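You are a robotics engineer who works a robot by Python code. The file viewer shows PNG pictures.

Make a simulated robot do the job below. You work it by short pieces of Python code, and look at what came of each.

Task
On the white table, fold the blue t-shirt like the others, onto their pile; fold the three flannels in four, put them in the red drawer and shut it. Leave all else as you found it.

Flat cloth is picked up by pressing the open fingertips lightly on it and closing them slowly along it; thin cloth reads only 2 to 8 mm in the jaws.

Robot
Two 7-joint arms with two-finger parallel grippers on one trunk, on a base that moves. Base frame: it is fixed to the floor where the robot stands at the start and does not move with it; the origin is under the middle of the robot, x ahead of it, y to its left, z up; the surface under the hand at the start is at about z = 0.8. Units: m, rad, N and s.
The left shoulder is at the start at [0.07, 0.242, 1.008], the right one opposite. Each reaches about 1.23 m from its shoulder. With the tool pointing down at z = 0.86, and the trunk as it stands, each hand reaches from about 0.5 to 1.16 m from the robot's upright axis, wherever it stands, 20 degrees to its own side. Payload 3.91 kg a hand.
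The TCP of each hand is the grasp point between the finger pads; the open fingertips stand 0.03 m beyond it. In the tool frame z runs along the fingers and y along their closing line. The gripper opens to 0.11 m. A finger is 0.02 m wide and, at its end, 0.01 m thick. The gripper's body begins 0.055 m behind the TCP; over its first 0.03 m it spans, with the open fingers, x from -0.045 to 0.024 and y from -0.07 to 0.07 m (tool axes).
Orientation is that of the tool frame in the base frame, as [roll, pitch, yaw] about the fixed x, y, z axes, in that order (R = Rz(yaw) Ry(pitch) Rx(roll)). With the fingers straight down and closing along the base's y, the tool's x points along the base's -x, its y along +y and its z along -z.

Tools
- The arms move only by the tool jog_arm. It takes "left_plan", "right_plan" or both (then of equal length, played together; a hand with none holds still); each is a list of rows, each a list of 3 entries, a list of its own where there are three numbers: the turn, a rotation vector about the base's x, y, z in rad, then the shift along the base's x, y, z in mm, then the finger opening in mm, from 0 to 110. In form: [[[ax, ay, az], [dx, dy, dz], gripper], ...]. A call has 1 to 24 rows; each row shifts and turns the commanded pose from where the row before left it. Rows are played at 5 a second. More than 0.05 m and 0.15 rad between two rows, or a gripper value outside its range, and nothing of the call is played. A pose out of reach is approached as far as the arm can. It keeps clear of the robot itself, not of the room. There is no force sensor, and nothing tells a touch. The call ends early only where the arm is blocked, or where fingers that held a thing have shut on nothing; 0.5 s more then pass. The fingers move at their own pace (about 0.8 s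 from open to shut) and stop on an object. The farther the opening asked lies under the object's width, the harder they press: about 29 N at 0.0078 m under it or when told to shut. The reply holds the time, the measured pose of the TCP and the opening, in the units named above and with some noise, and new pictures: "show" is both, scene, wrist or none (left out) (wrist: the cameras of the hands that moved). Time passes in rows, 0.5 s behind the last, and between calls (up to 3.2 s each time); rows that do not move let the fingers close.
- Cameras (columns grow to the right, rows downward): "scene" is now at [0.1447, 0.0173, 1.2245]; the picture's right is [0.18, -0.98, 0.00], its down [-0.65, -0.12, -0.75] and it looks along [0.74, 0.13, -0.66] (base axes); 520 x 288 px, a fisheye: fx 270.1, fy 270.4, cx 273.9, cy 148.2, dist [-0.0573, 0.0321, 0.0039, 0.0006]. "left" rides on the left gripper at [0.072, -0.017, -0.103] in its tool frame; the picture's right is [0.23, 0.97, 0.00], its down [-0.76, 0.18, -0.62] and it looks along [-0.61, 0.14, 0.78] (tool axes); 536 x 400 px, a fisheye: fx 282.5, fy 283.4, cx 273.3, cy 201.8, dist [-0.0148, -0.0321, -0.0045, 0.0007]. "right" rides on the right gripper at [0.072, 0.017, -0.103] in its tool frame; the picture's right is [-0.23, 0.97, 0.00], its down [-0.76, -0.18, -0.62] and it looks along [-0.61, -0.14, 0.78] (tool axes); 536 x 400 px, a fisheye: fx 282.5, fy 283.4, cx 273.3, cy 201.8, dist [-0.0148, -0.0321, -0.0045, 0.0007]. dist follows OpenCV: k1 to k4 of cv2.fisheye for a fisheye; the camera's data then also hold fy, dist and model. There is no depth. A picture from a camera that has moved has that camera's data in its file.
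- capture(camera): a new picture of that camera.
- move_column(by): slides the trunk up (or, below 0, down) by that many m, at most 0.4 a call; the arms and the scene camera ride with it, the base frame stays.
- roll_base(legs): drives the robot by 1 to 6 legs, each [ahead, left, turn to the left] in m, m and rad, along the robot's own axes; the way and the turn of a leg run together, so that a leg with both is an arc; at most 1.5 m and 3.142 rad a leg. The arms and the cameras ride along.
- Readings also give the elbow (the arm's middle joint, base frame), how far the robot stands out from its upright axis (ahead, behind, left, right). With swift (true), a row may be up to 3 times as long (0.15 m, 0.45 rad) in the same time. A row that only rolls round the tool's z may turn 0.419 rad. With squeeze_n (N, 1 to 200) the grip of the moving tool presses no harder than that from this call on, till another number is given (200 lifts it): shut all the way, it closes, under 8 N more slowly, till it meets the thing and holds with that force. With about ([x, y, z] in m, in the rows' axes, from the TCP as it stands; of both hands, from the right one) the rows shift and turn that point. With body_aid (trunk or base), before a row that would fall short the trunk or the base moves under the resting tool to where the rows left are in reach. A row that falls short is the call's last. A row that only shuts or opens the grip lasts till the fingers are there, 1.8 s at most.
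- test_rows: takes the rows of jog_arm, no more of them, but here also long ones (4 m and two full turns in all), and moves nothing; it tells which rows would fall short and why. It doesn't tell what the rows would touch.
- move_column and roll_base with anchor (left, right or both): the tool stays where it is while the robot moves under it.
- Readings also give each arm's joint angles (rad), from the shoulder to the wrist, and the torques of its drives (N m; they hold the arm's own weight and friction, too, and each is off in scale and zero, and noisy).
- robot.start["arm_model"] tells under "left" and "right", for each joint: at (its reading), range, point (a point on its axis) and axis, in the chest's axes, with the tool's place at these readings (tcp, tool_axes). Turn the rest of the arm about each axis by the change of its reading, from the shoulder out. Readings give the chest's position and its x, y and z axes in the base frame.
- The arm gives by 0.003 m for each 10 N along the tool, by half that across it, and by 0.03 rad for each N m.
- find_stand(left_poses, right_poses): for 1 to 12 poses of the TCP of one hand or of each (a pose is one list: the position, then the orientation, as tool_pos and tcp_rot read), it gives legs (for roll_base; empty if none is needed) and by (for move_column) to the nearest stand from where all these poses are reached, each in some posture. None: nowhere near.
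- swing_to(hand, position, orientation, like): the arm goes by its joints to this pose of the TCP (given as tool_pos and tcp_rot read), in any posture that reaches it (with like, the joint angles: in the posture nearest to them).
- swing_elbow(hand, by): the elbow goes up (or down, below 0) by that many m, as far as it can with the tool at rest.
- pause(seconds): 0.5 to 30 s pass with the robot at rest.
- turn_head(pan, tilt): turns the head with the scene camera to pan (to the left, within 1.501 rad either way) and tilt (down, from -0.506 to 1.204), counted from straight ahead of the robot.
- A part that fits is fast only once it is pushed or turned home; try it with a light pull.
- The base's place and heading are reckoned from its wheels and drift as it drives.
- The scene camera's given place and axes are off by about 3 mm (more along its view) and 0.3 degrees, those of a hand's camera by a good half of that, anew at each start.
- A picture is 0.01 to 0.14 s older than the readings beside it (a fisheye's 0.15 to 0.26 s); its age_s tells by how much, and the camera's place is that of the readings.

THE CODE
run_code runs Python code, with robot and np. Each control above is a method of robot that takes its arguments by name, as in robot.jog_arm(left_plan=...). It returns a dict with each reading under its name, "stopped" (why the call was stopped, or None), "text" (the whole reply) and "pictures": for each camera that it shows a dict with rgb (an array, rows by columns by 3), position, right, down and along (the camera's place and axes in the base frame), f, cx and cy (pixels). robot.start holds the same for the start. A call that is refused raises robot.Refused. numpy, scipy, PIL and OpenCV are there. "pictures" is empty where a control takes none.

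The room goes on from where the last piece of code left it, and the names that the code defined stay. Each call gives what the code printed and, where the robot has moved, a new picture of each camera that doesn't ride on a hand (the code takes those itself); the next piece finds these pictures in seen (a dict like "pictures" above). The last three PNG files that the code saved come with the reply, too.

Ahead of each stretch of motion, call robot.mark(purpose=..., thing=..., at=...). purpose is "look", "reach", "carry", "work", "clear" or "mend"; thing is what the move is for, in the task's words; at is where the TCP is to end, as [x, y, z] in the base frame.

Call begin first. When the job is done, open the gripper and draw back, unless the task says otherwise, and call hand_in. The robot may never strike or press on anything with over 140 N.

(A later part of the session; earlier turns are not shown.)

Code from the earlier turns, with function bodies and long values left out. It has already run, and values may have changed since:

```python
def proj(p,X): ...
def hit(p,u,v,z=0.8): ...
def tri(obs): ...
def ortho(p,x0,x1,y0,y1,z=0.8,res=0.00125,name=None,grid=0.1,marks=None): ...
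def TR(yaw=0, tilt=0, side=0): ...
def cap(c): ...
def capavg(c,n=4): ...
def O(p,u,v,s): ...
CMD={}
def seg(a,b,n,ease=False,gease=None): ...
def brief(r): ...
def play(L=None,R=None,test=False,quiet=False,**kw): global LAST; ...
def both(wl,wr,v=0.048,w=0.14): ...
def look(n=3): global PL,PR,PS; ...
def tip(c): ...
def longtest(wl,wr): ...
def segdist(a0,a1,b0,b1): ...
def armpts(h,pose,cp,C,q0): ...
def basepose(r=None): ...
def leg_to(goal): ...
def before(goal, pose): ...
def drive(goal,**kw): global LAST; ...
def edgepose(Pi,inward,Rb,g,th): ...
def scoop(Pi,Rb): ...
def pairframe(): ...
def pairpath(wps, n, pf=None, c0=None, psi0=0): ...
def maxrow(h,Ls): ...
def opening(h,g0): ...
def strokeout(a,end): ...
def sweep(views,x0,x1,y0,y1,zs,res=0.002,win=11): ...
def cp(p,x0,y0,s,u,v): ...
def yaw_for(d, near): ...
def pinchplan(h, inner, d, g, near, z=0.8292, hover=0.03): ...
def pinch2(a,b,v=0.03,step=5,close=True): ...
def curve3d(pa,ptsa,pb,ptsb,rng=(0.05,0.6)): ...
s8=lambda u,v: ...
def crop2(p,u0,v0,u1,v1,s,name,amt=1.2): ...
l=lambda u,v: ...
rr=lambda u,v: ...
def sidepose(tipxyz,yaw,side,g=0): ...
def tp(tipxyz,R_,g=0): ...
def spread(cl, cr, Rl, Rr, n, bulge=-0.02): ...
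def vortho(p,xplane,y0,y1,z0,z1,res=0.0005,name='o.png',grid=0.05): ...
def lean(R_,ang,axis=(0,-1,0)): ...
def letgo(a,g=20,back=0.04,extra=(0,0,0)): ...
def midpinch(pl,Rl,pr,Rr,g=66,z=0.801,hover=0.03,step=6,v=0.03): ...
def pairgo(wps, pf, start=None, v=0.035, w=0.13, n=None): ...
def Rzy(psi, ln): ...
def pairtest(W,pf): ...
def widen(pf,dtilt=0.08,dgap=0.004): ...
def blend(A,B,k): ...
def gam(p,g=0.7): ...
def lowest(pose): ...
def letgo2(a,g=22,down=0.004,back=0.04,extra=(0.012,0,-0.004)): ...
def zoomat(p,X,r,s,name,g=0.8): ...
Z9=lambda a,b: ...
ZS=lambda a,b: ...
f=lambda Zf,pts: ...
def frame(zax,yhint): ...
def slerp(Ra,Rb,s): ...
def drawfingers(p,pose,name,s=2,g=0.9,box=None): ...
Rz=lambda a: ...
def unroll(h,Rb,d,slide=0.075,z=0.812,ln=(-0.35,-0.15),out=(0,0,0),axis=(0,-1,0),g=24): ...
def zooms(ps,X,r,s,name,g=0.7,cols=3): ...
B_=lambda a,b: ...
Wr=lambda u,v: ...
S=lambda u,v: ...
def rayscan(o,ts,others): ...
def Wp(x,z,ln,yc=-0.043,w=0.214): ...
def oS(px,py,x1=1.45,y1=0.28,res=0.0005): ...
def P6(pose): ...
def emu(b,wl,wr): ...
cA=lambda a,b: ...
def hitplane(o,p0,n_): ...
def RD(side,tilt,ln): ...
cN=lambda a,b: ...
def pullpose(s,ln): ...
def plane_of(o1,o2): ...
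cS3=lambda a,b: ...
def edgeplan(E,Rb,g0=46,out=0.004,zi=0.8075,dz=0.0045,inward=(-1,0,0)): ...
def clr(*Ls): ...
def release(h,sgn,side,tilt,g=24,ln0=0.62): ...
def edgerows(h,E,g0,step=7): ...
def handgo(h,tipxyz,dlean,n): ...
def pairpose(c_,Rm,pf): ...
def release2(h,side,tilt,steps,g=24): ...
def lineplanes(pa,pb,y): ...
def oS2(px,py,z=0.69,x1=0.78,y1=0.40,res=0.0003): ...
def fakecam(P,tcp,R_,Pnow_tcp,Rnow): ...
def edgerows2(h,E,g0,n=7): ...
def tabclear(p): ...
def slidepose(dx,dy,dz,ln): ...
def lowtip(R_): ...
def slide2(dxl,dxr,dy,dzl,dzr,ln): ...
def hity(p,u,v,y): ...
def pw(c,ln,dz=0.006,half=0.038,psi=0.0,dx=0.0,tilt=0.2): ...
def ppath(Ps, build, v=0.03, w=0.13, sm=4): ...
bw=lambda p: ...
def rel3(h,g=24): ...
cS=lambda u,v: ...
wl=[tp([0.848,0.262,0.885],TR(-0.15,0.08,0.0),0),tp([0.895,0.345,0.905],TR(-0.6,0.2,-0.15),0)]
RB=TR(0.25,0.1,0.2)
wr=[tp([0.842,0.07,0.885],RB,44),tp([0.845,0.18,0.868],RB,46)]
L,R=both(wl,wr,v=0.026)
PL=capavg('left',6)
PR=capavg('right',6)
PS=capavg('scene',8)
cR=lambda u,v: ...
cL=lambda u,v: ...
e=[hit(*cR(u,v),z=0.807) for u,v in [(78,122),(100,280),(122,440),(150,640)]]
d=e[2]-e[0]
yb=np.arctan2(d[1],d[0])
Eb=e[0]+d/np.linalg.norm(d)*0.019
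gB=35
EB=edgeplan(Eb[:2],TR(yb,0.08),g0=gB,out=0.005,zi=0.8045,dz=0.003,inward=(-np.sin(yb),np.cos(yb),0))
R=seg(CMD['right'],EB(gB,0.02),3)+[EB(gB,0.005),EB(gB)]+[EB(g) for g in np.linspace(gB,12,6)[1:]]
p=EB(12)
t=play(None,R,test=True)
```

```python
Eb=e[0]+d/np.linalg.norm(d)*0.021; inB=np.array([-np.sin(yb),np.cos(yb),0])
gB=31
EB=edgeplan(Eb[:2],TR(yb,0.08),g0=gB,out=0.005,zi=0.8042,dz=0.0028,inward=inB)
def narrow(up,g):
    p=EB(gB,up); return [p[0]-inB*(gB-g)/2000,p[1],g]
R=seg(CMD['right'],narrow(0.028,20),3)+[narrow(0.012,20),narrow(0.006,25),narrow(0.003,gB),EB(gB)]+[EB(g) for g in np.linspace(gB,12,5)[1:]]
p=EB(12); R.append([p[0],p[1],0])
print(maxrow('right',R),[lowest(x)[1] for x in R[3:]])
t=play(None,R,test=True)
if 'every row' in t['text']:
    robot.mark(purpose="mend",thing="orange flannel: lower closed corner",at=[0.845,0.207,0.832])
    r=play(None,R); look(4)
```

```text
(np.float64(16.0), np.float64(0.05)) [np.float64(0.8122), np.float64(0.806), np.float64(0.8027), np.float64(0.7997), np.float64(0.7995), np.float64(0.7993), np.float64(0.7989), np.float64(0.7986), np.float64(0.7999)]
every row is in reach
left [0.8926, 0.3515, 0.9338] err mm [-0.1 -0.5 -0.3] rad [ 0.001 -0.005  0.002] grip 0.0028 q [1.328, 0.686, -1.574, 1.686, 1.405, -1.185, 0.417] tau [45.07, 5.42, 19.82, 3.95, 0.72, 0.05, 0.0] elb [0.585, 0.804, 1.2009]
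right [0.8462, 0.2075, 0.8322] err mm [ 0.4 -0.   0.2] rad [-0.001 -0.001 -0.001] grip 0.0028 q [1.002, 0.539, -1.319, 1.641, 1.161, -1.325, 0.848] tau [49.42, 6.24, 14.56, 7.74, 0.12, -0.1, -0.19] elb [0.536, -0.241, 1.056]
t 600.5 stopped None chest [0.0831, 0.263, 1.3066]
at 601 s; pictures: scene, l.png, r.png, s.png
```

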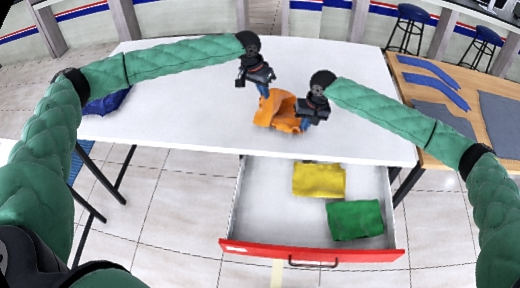

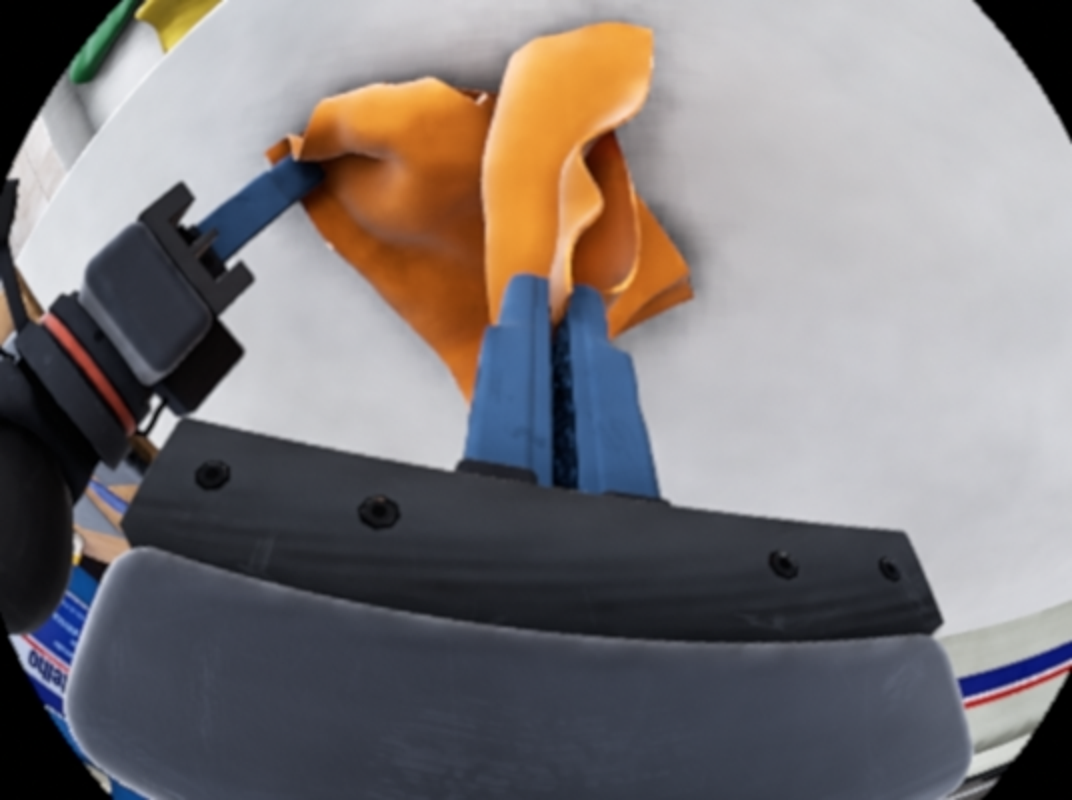

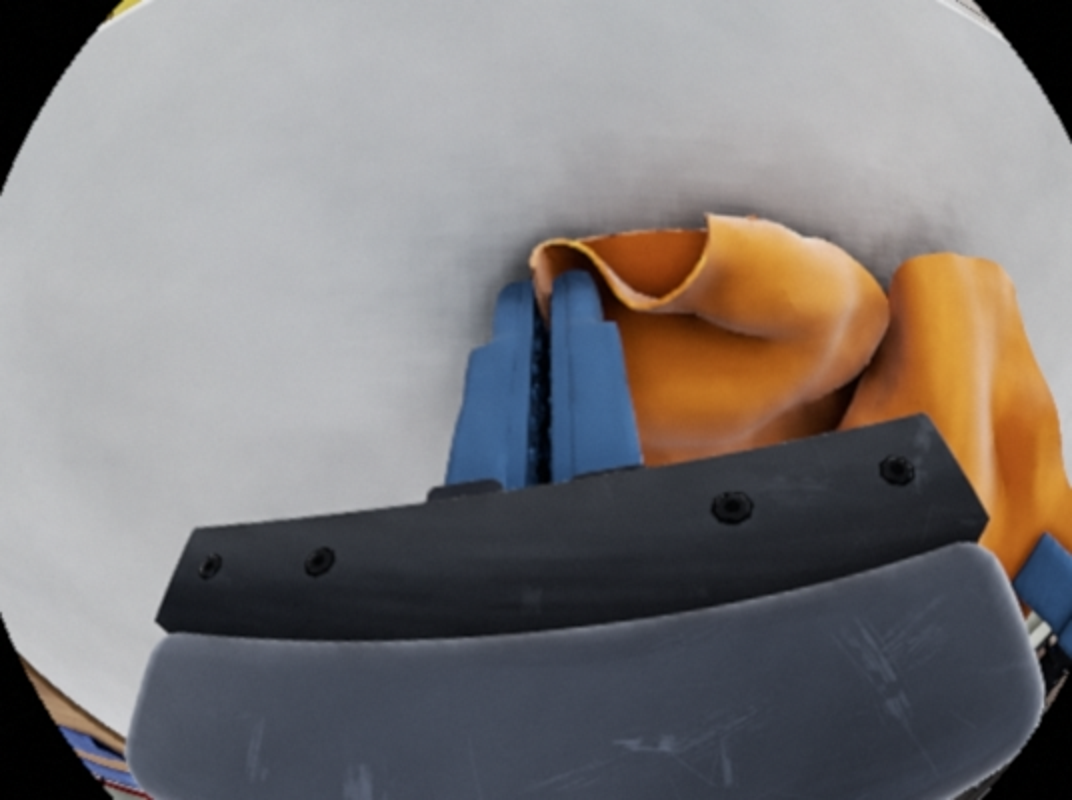

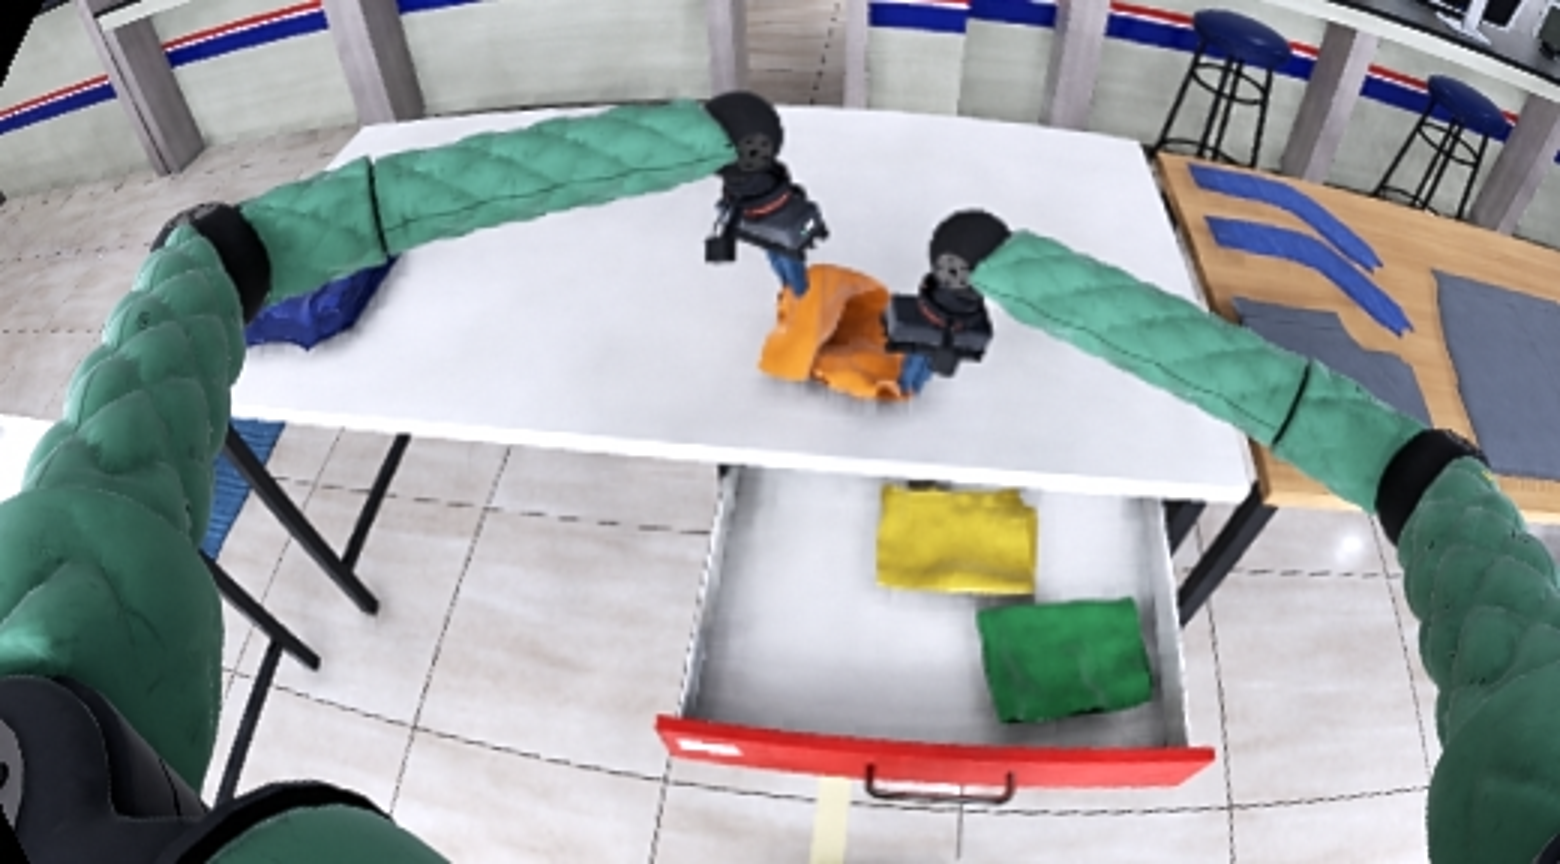

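```python
a,b=tip(CMD['left']),tip(CMD['right'])
wl=[tp([0.89,0.365,0.94],TR(-0.8,0.2,-0.1),0),tp([0.875,0.41,0.995],TR(-1.25,0.2,0),0),tp([0.865,0.455,1.01],TR(-np.pi/2,0.15,0),0)]
wr=[tp(b+[0.005,-0.005,0.07],TR(0.45,0.1,0.15),0),tp([0.862,0.18,0.965],TR(1.1,0.15,0.05),0),tp([0.865,0.16,1.01],TR(np.pi/2,0.15,0),0)]
L,R=both(wl,wr,v=0.03,w=0.135)
print(len(L),maxrow('left',L),maxrow('right',R),[round(float(np.linalg.norm(tip(l)-tip(r_))),3) for l,r_ in zip(L,R)])
t=play(L,R,test=True)
if 'every row' in t['text']:
    robot.mark(purpose="mend",thing="orange flannel: open it to its half fold",at=[0.865,0.155,1.04])
    r=play(L,R); cap('scene'); look(4)
```

```text
12 (np.float64(15.1), np.float64(0.09)) (np.float64(24.4), np.float64(0.133)) [0.173, 0.174, 0.178, 0.186, 0.197, 0.209, 0.222, 0.236, 0.252, 0.267, 0.282, 0.295]
every row is in reach
left [0.8649, 0.4594, 1.0397] err mm [-0.1 -0.1  0. ] rad [-0.004 -0.002  0.003] grip 0.0028 q [1.456, 0.859, -1.552, 1.792, 1.56, -1.389, -0.611] tau [41.6, 4.25, 19.64, 2.02, 0.67, -0.08, 0.1] elb [0.537, 0.876, 1.265]
right [0.8646, 0.1555, 1.0401] err mm [-0.4 -0.   0.4] rad [-0. -0. -0.] grip 0.0028 q [1.304, 0.628, -1.344, 1.733, 1.435, -1.534, -0.531] tau [54.37, 3.24, 17.45, 5.69, 0.43, -0.13, -0.23] elb [0.568, -0.284, 1.195]
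t 604.0 stopped None chest [0.0834, 0.2634, 1.3073]
at 604 s; pictures: scene, l.png, r.png, s.png
```

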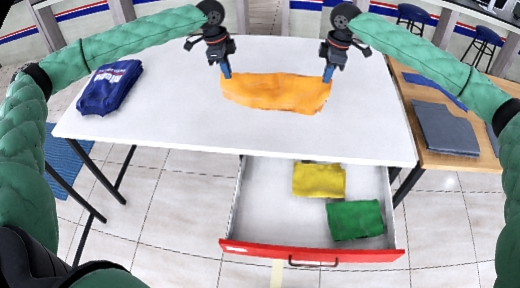

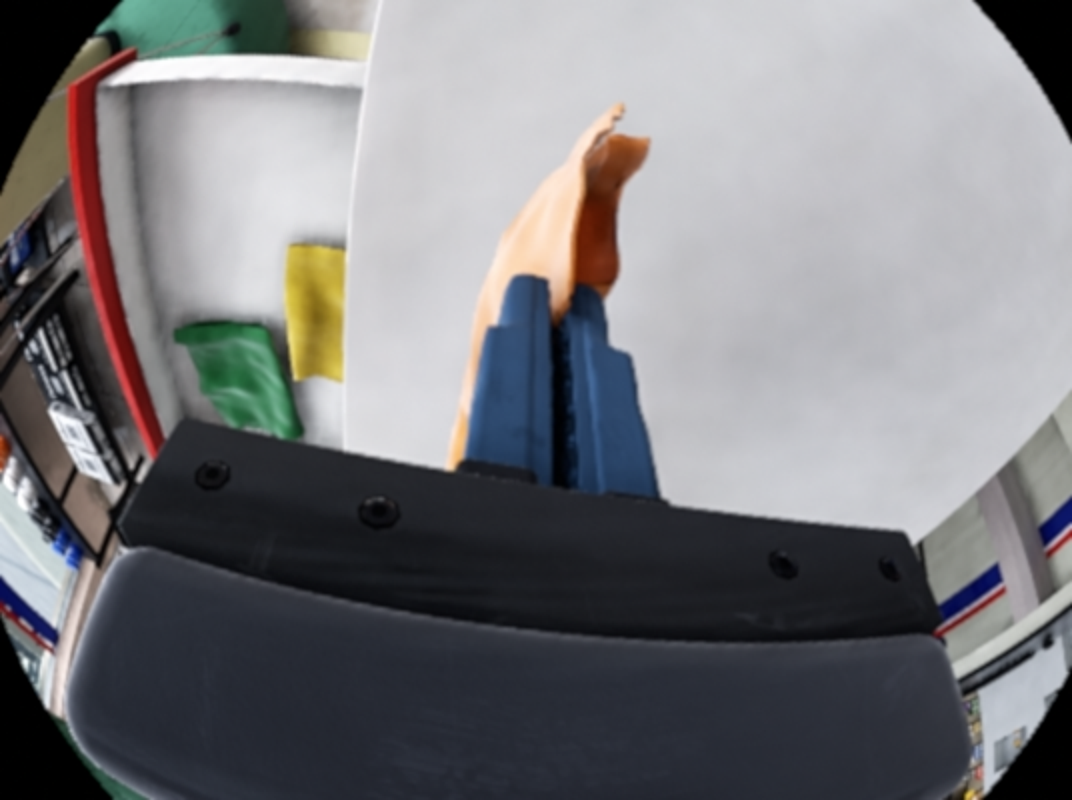

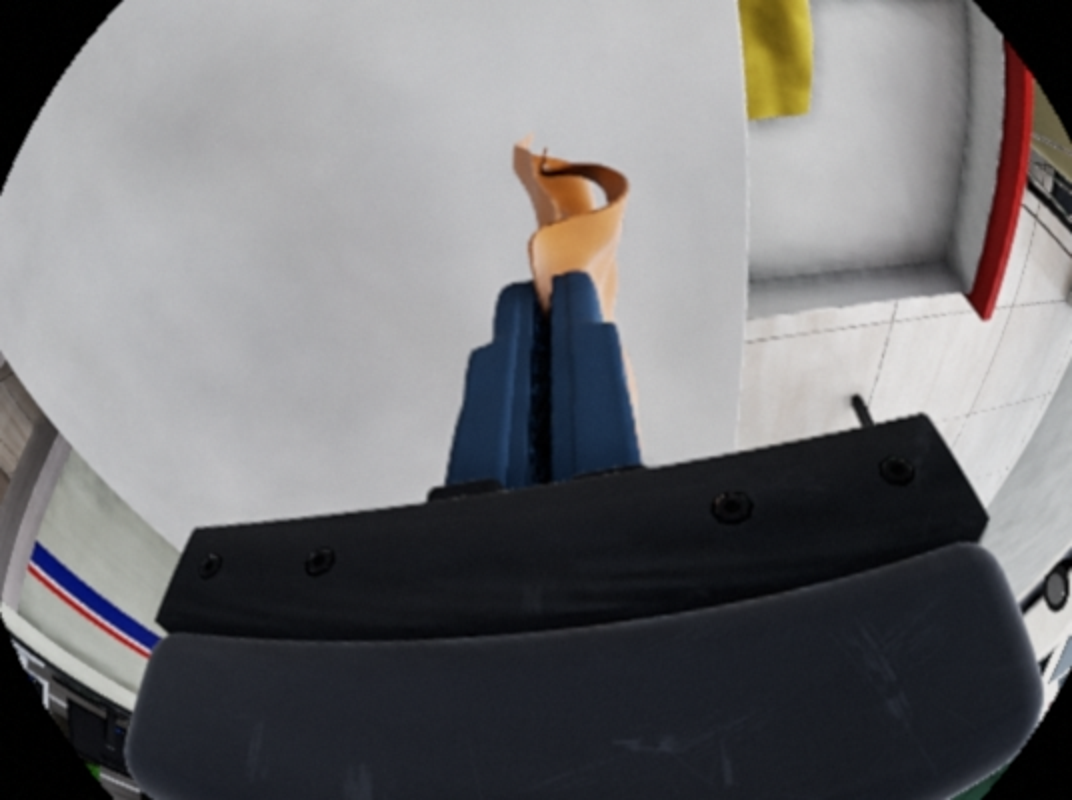

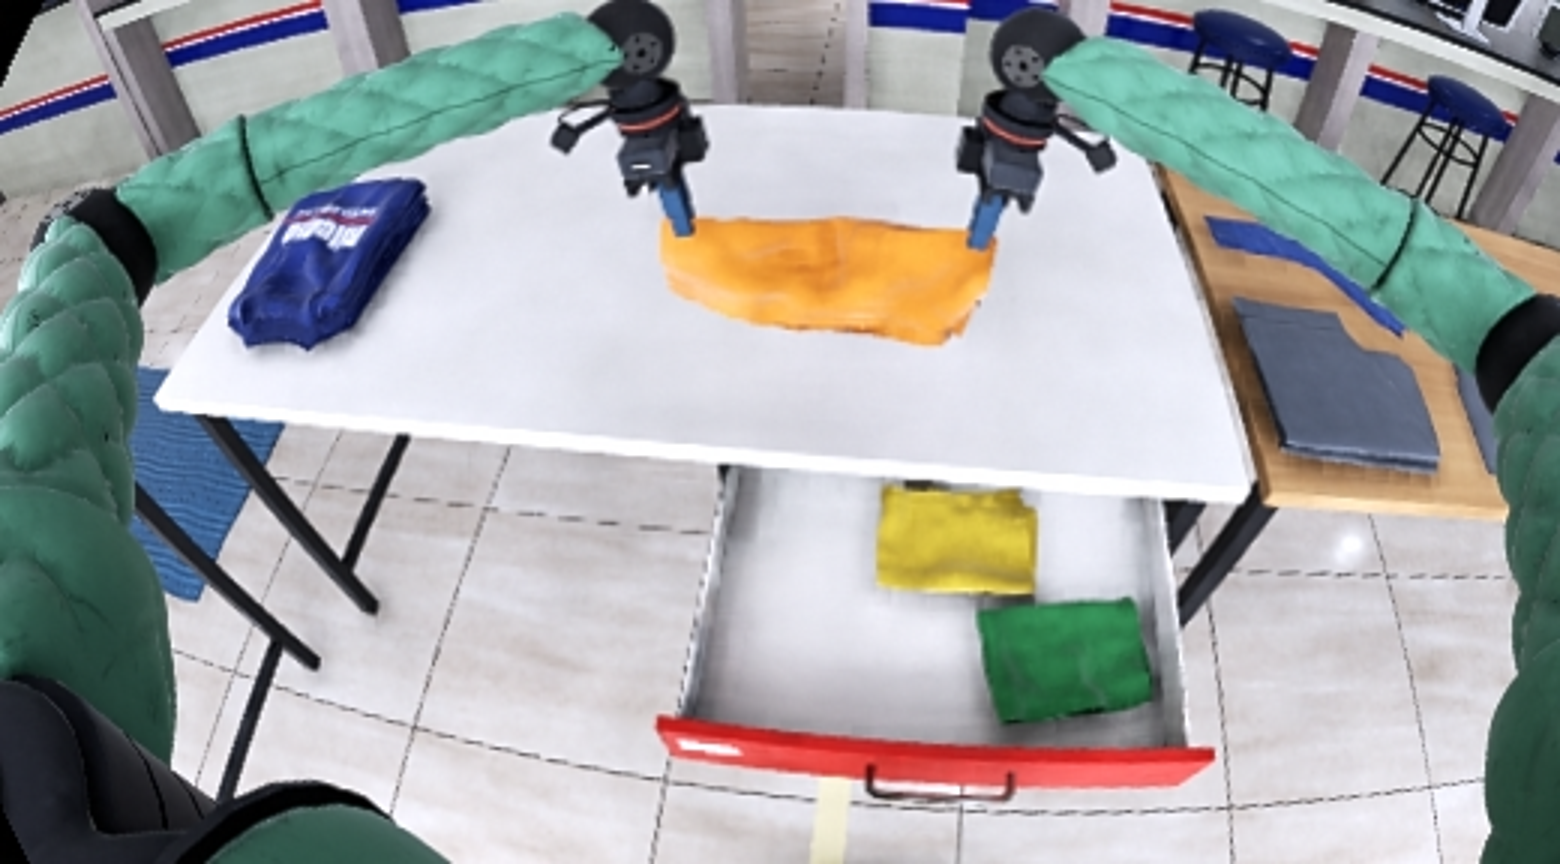

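```python
PS=capavg('scene',10); PL=capavg('left',6); PR=capavg('right',6)
vortho(gam(PS,1.4),0.868,0.09,0.53,0.84,1.06,res=0.0004,name='o.png',grid=0.02)
crop2(gam(PL,1.1),215,35,345,175,7,'l.png');crop2(gam(PR,1.0),235,55,335,170,8,'r.png')
```

```text
at 604 s; pictures: o.png, l.png, r.png
```

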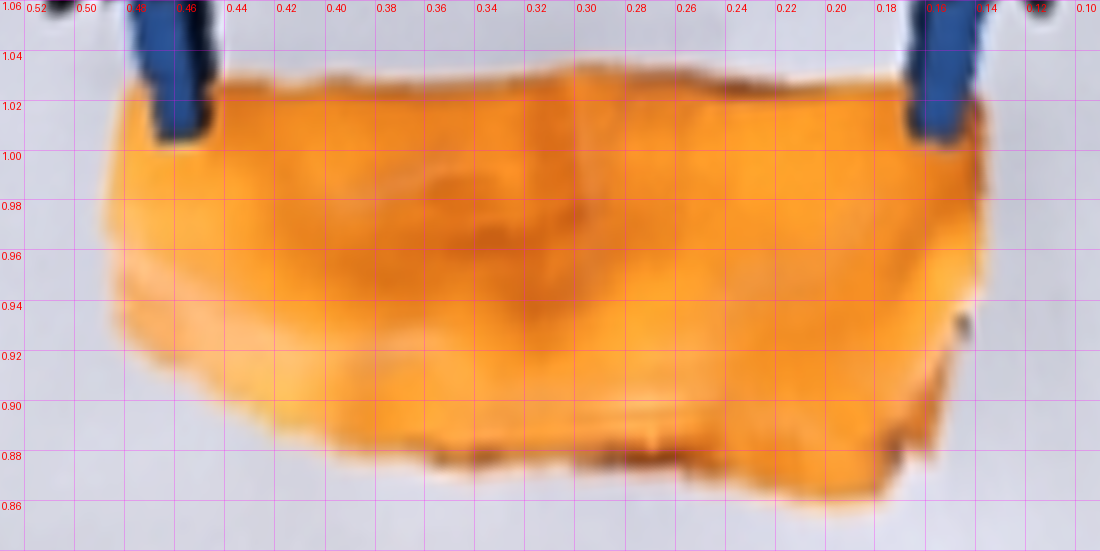

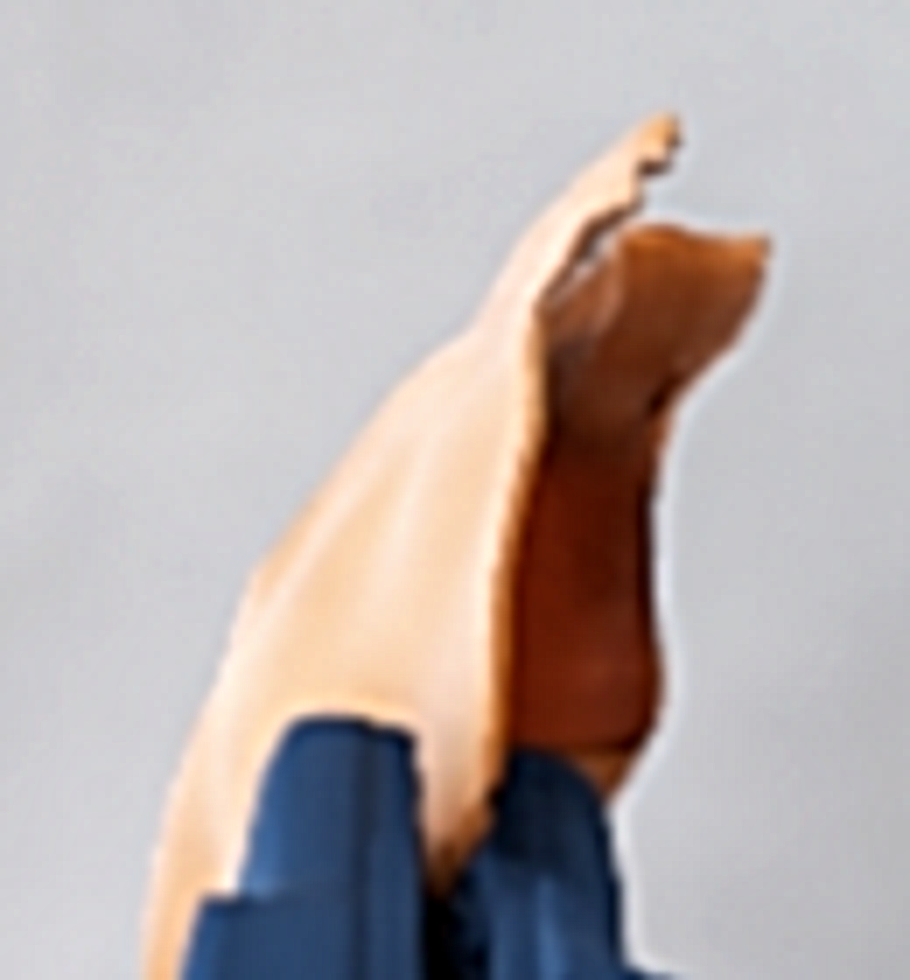

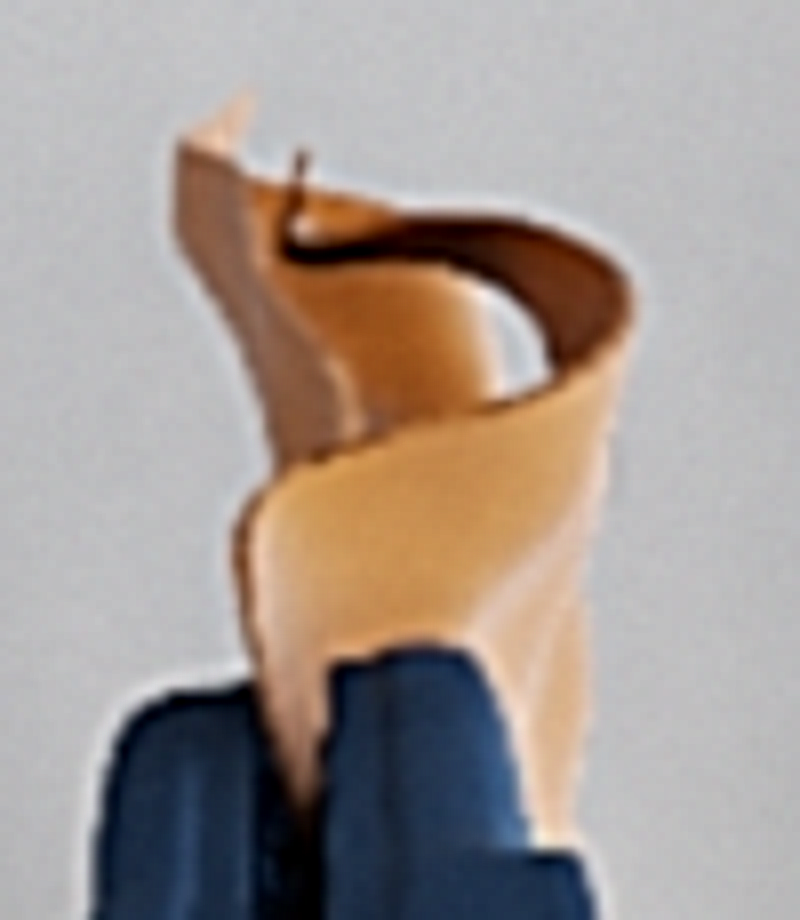

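```python
cL=lambda u,v:cp(PL,215,35,7,u,v)
print(tri([cL(672,115),(PS,*proj(PS,np.array([0.868,0.483,0.928])))]))
def bs(p):
    x,y,z,ln,half=p
    return tp([x,y+half,z],lean(TR(-np.pi/2,0.15),ln),0),tp([x,y-half,z],lean(TR(np.pi/2,0.15),ln),0)
Ps=[[0.865,0.3075,1.01,0,0.1475],[0.95,0.31,0.985,0.3,0.149],[0.995,0.31,0.952,0.55,0.149],[0.985,0.31,0.918,0.7,0.149],[0.93,0.31,0.878,0.75,0.149],[0.875,0.31,0.842,0.75,0.149],[0.82,0.31,0.816,0.72,0.149]]
L,R=ppath(Ps,bs,v=0.03)
print(len(L),maxrow('left',L),lowest(L[-1]))
t=play(L,R,test=True)
if 'every row' in t['text']:
    robot.mark(purpose="mend",thing="orange flannel: lay it flat in its half fold",at=[0.80,0.16,0.84])
    r=play(L,R); look(4)
    ortho(PS,0.76,1.04,0.08,0.54,z=0.806,res=0.0004,name='s.png',grid=0.02)
```

```text
(array([0.88346512, 0.48906679, 0.91344198]), [array([0.4, 1.1]), array([-0.2,  0.2])])
14 (np.float64(29.4), np.float64(0.123)) (np.float64(0.8303), np.float64(0.8083))
every row is in reach
left [0.7998, 0.464, 0.8384] err mm [-0.6  0.5  0.1] rad [-0.001 -0.006  0.   ] grip 0.0028 q [1.059, 0.965, -1.625, 2.032, 0.337, -0.949, -0.108] tau [31.9, 13.76, 16.66, 8.13, 0.14, 0.01, 0.06] elb [0.454, 0.917, 1.14]
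right [0.7999, 0.1557, 0.8385] err mm [-0.5 -0.8  0.2] rad [-0.    -0.004  0.005] grip 0.0028 q [0.946, 0.735, -1.473, 1.979, 0.328, -1.105, -0.201] tau [42.13, 8.12, 16.19, 9.9, -0.54, 0.01, -0.25] elb [0.47, -0.327, 1.061]
t 608.3 stopped None chest [0.0807, 0.2634, 1.3064]
at 608 s; pictures: scene, l.png, r.png, s.png
```

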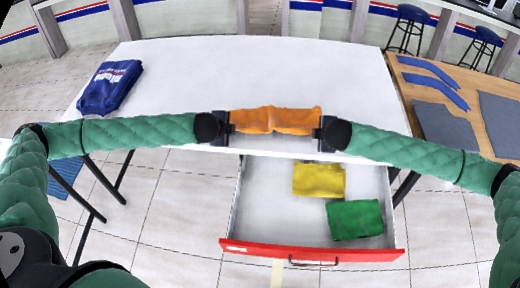

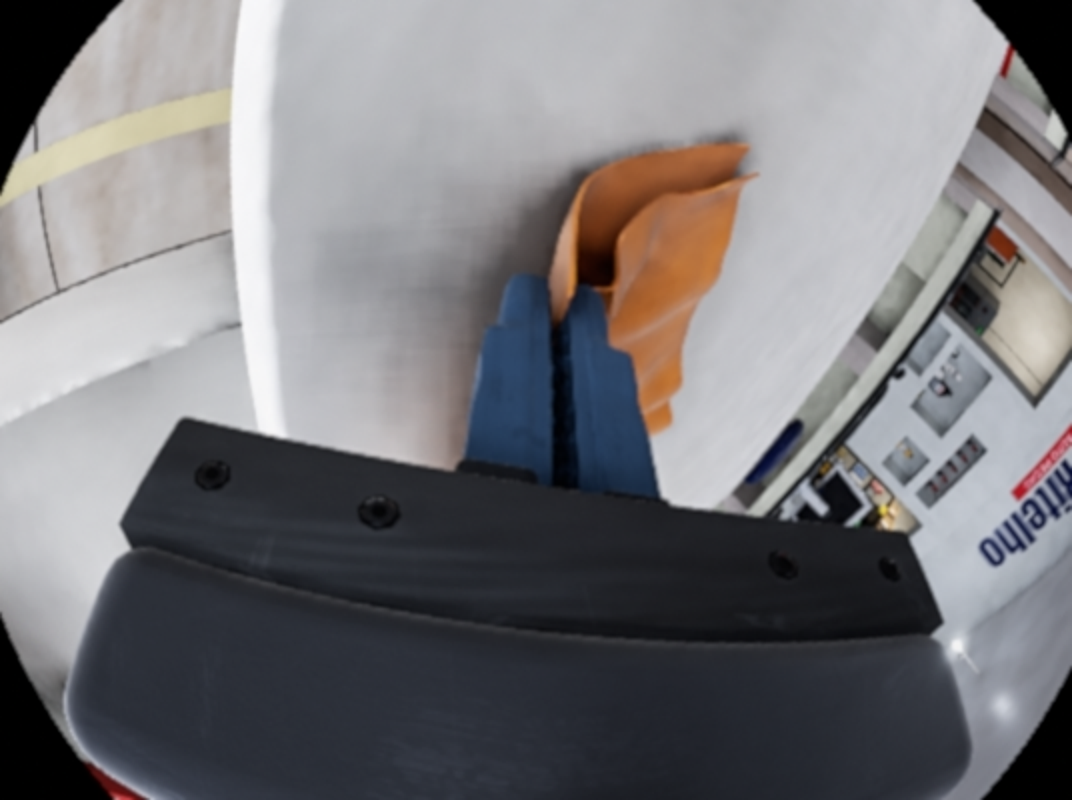

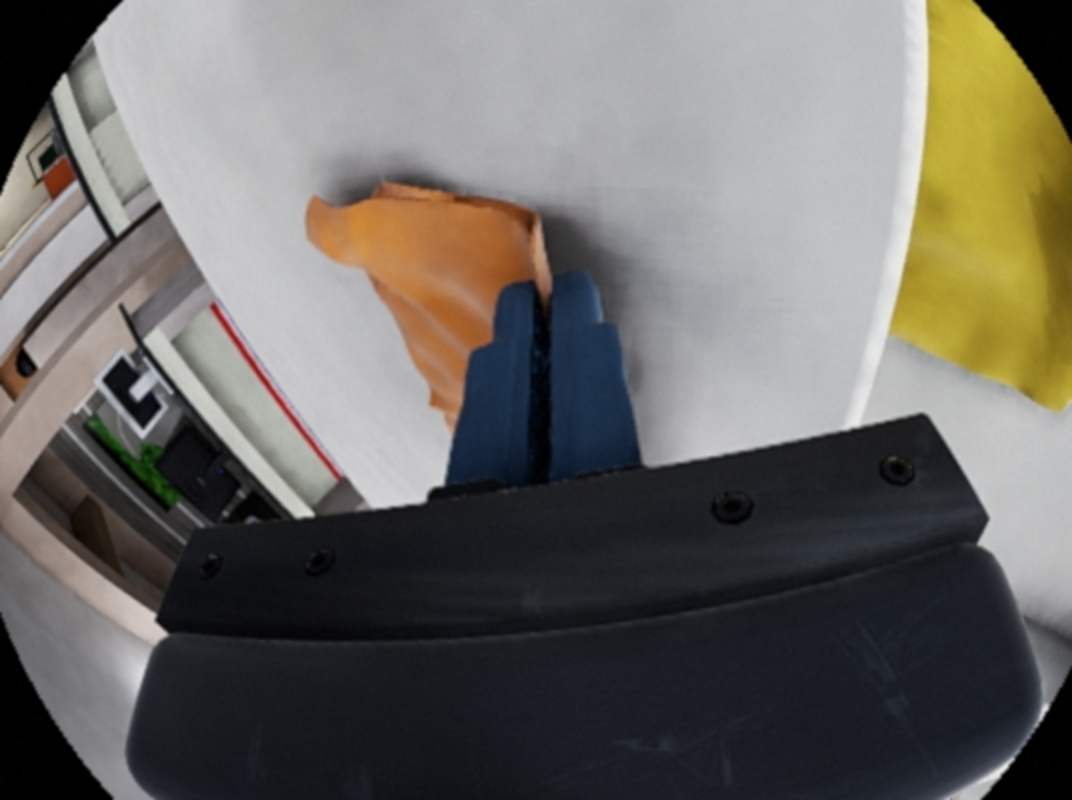

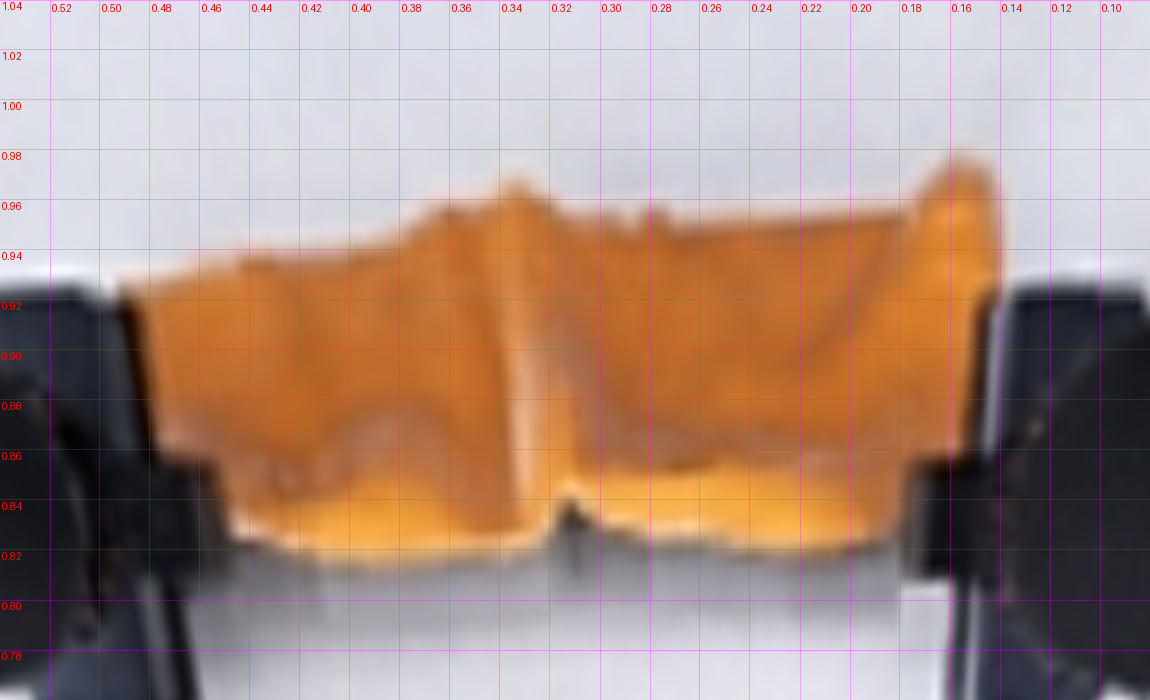

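```python
PR=capavg('right',8)
crop2(gam(PR,1.1),140,70,290,170,8,'r.png')
for nm,p,uv,z_ in [('T2',PL,(748,147),0.803),('T1',PL,(758,176),0.808),('B2',PR,(386,182),0.803),('B1',PR,(315,197),0.812)]: print(nm,hit(*O(p,*uv,2),z=z_).round(3))
```

```text
T2 [0.915 0.499 0.803]
T1 [0.923 0.489 0.808]
B2 [0.898 0.134 0.803]
B1 [0.942 0.139 0.812]
at 608 s; pictures: r.png
```

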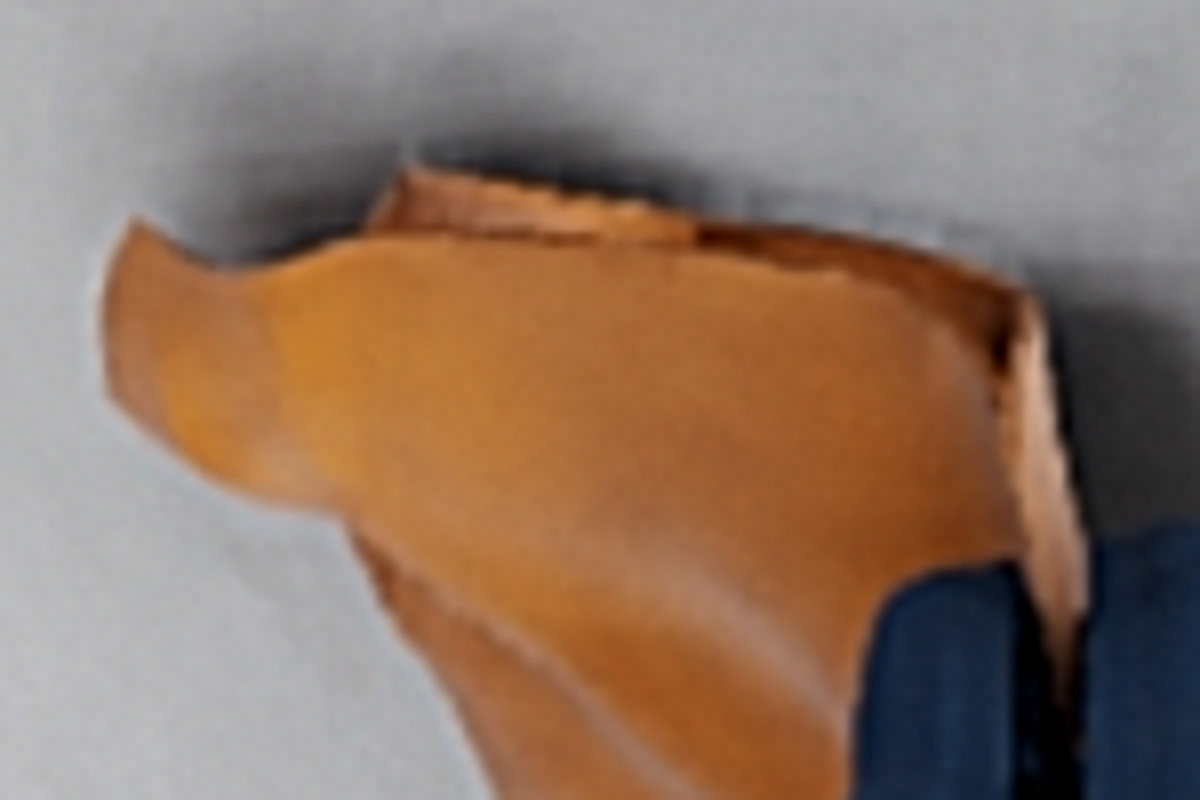

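```python
cR=lambda u,v:cp(PR,140,70,8,u,v)
print([hit(*cR(u,v),z=0.807).round(3) for u,v in [(410,170),(695,225),(365,230)]])
Ps=[[0.82,0.31,0.816,0.72,0.149],[0.85,0.31,0.875,0.65,0.1495],[0.92,0.31,0.94,0.55,0.15],[0.985,0.31,0.975,0.5,0.15]]
L,R=ppath(Ps,bs,v=0.04)
print(len(L),maxrow('left',L))
t=play(L,R,test=True)
if 'every row' in t['text']:
    robot.mark(purpose="mend",thing="orange flannel: drop its turned corner open",at=[0.97,0.155,1.0])
    r=play(L,R); cap('scene'); cap('scene'); look(4)
    crop2(gam(PR,1.0),180,40,340,190,7,'r.png'); vortho(gam(PS,1.4),0.995,0.09,0.53,0.80,1.02,res=0.0004,name='s.png',grid=0.02)
```

```text
[array([0.893, 0.132, 0.807]), array([0.856, 0.134, 0.807]), array([0.905, 0.139, 0.807])]
7 (np.float64(38.0), np.float64(0.039))
every row is in reach
left [0.9711, 0.4634, 0.9998] err mm [ 0.3 -1.1 -1.2] rad [-0.002 -0.001 -0.001] grip 0.0028 q [1.381, 0.834, -1.56, 1.726, 1.07, -1.045, -0.567] tau [42.69, 6.97, 20.53, 2.61, 0.35, 0.23, 0.0] elb [0.542, 0.867, 1.234]
right [0.9714, 0.1548, 1.0001] err mm [ 0.6 -0.7 -0.9] rad [-0.002 -0.003  0.004] grip 0.0028 q [1.255, 0.609, -1.382, 1.665, 0.956, -1.197, -0.553] tau [55.6, 3.44, 18.83, 7.02, -0.38, 0.1, -0.18] elb [0.567, -0.275, 1.17]
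t 610.9 stopped None chest [0.084, 0.2634, 1.3068]
at 612 s; pictures: scene, l.png, r.png, s.png
```

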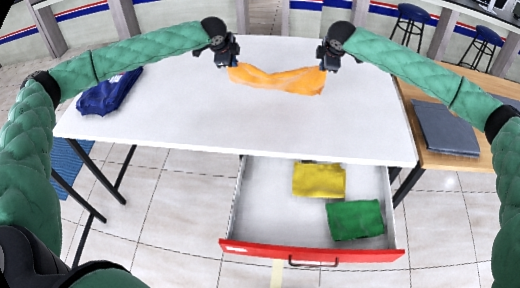

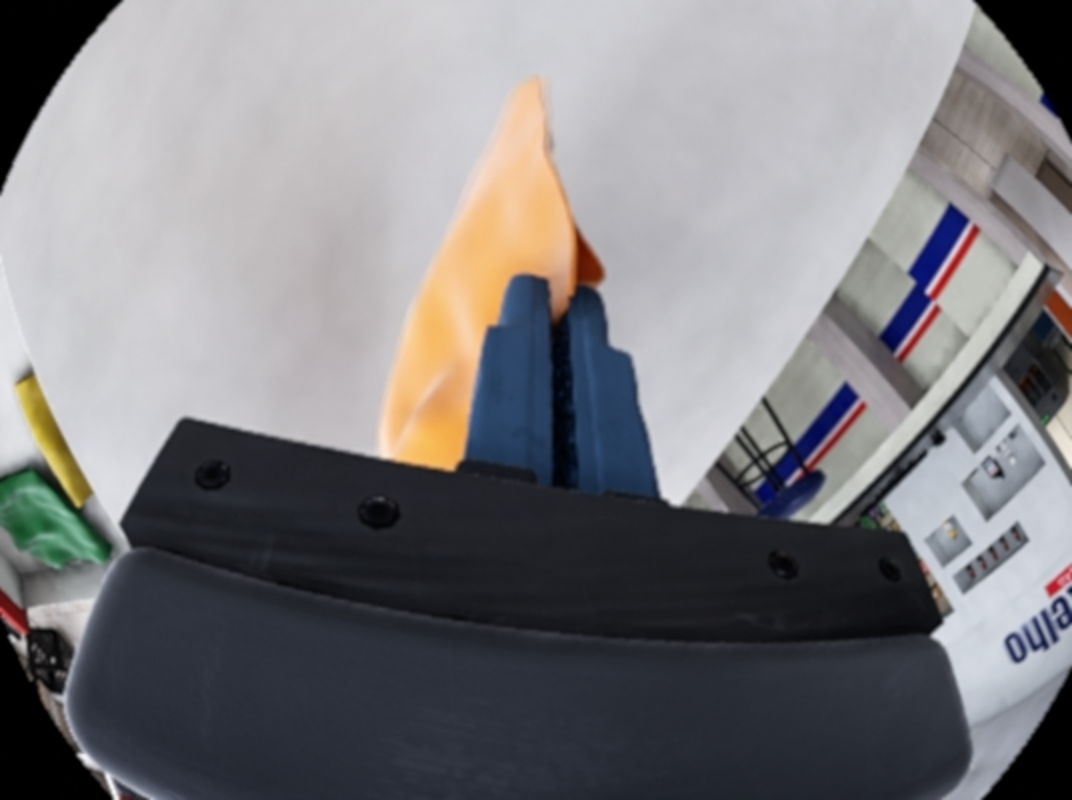

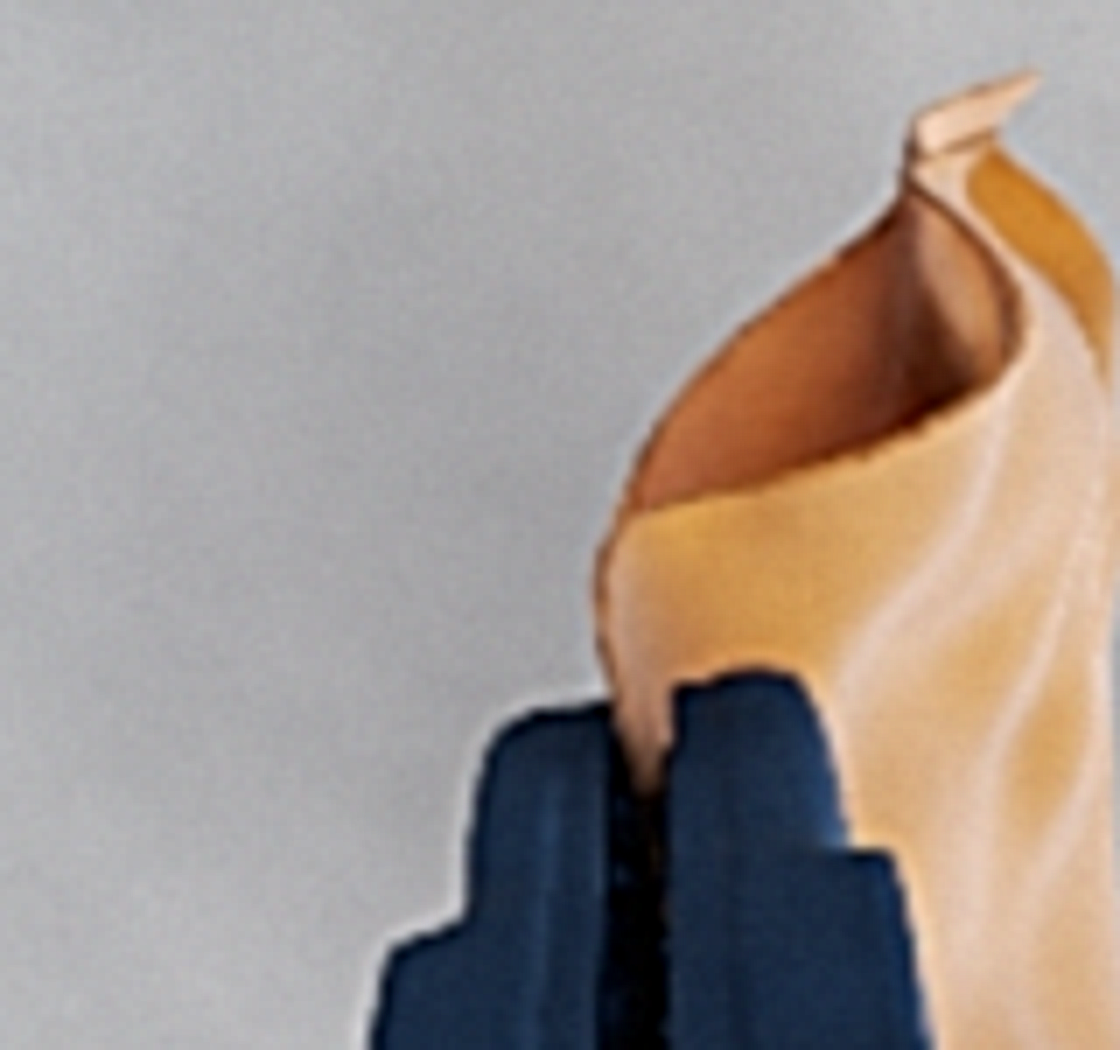

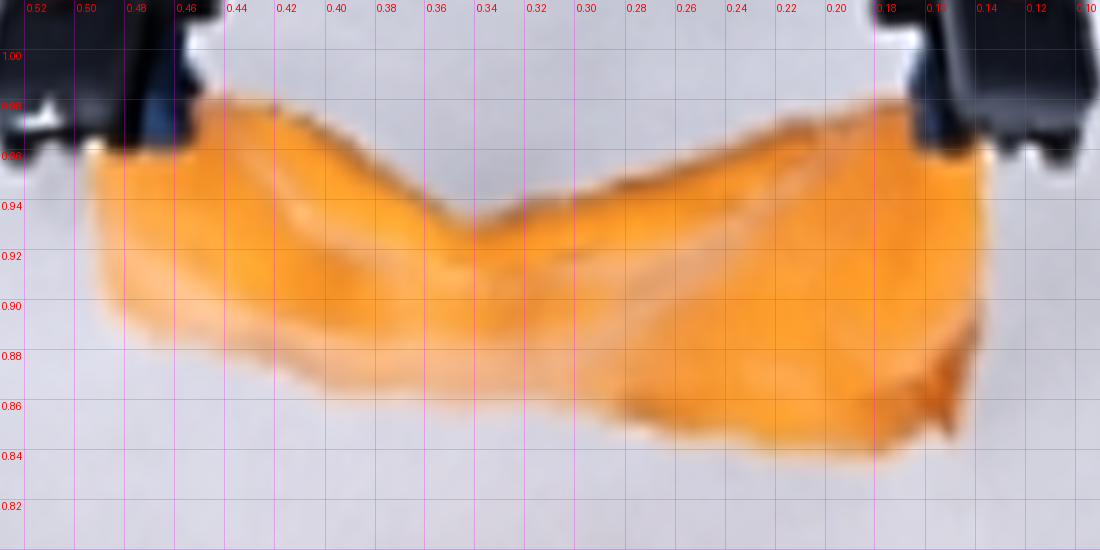

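```python
Ps=[[0.985,0.31,0.975,0.5,0.15],[1.075,0.31,0.962,0.45,0.157]]
L,R=ppath(Ps,bs,v=0.028)
print(len(L),maxrow('left',L))
t=play(L,R,test=True)
if 'every row' in t['text']:
    r=play(L,R); cap('scene'); cap('scene'); look(4)
    crop2(gam(PR,1.0),190,30,360,190,6,'r.png'); crop2(gam(PL,1.1),170,20,340,190,6,'l.png'); vortho(gam(PS,1.4),1.085,0.09,0.53,0.79,1.01,res=0.0004,name='s.png',grid=0.02)
```

```text
4 (np.float64(25.0), np.float64(0.014))
every row is in reach
left [1.0623, 0.4705, 0.9883] err mm [ 0.2 -1.  -0.4] rad [-0.003 -0.001  0.   ] grip 0.0028 q [1.393, 0.712, -1.552, 1.44, 1.22, -1.021, -0.766] tau [48.51, 6.39, 19.14, 2.9, 0.33, 0.13, 0.07] elb [0.583, 0.815, 1.23]
right [1.0626, 0.1482, 0.9883] err mm [ 0.5 -0.3 -0.4] rad [-0.001  0.004  0.003] grip 0.0028 q [1.278, 0.494, -1.358, 1.37, 1.068, -1.166, -0.744] tau [61.06, 2.71, 17.28, 5.96, -0.03, 0.01, -0.22] elb [0.6, -0.221, 1.171]
t 613.3 stopped None chest [0.0853, 0.2635, 1.3055]
at 615 s; pictures: scene, r.png, l.png, s.png
```

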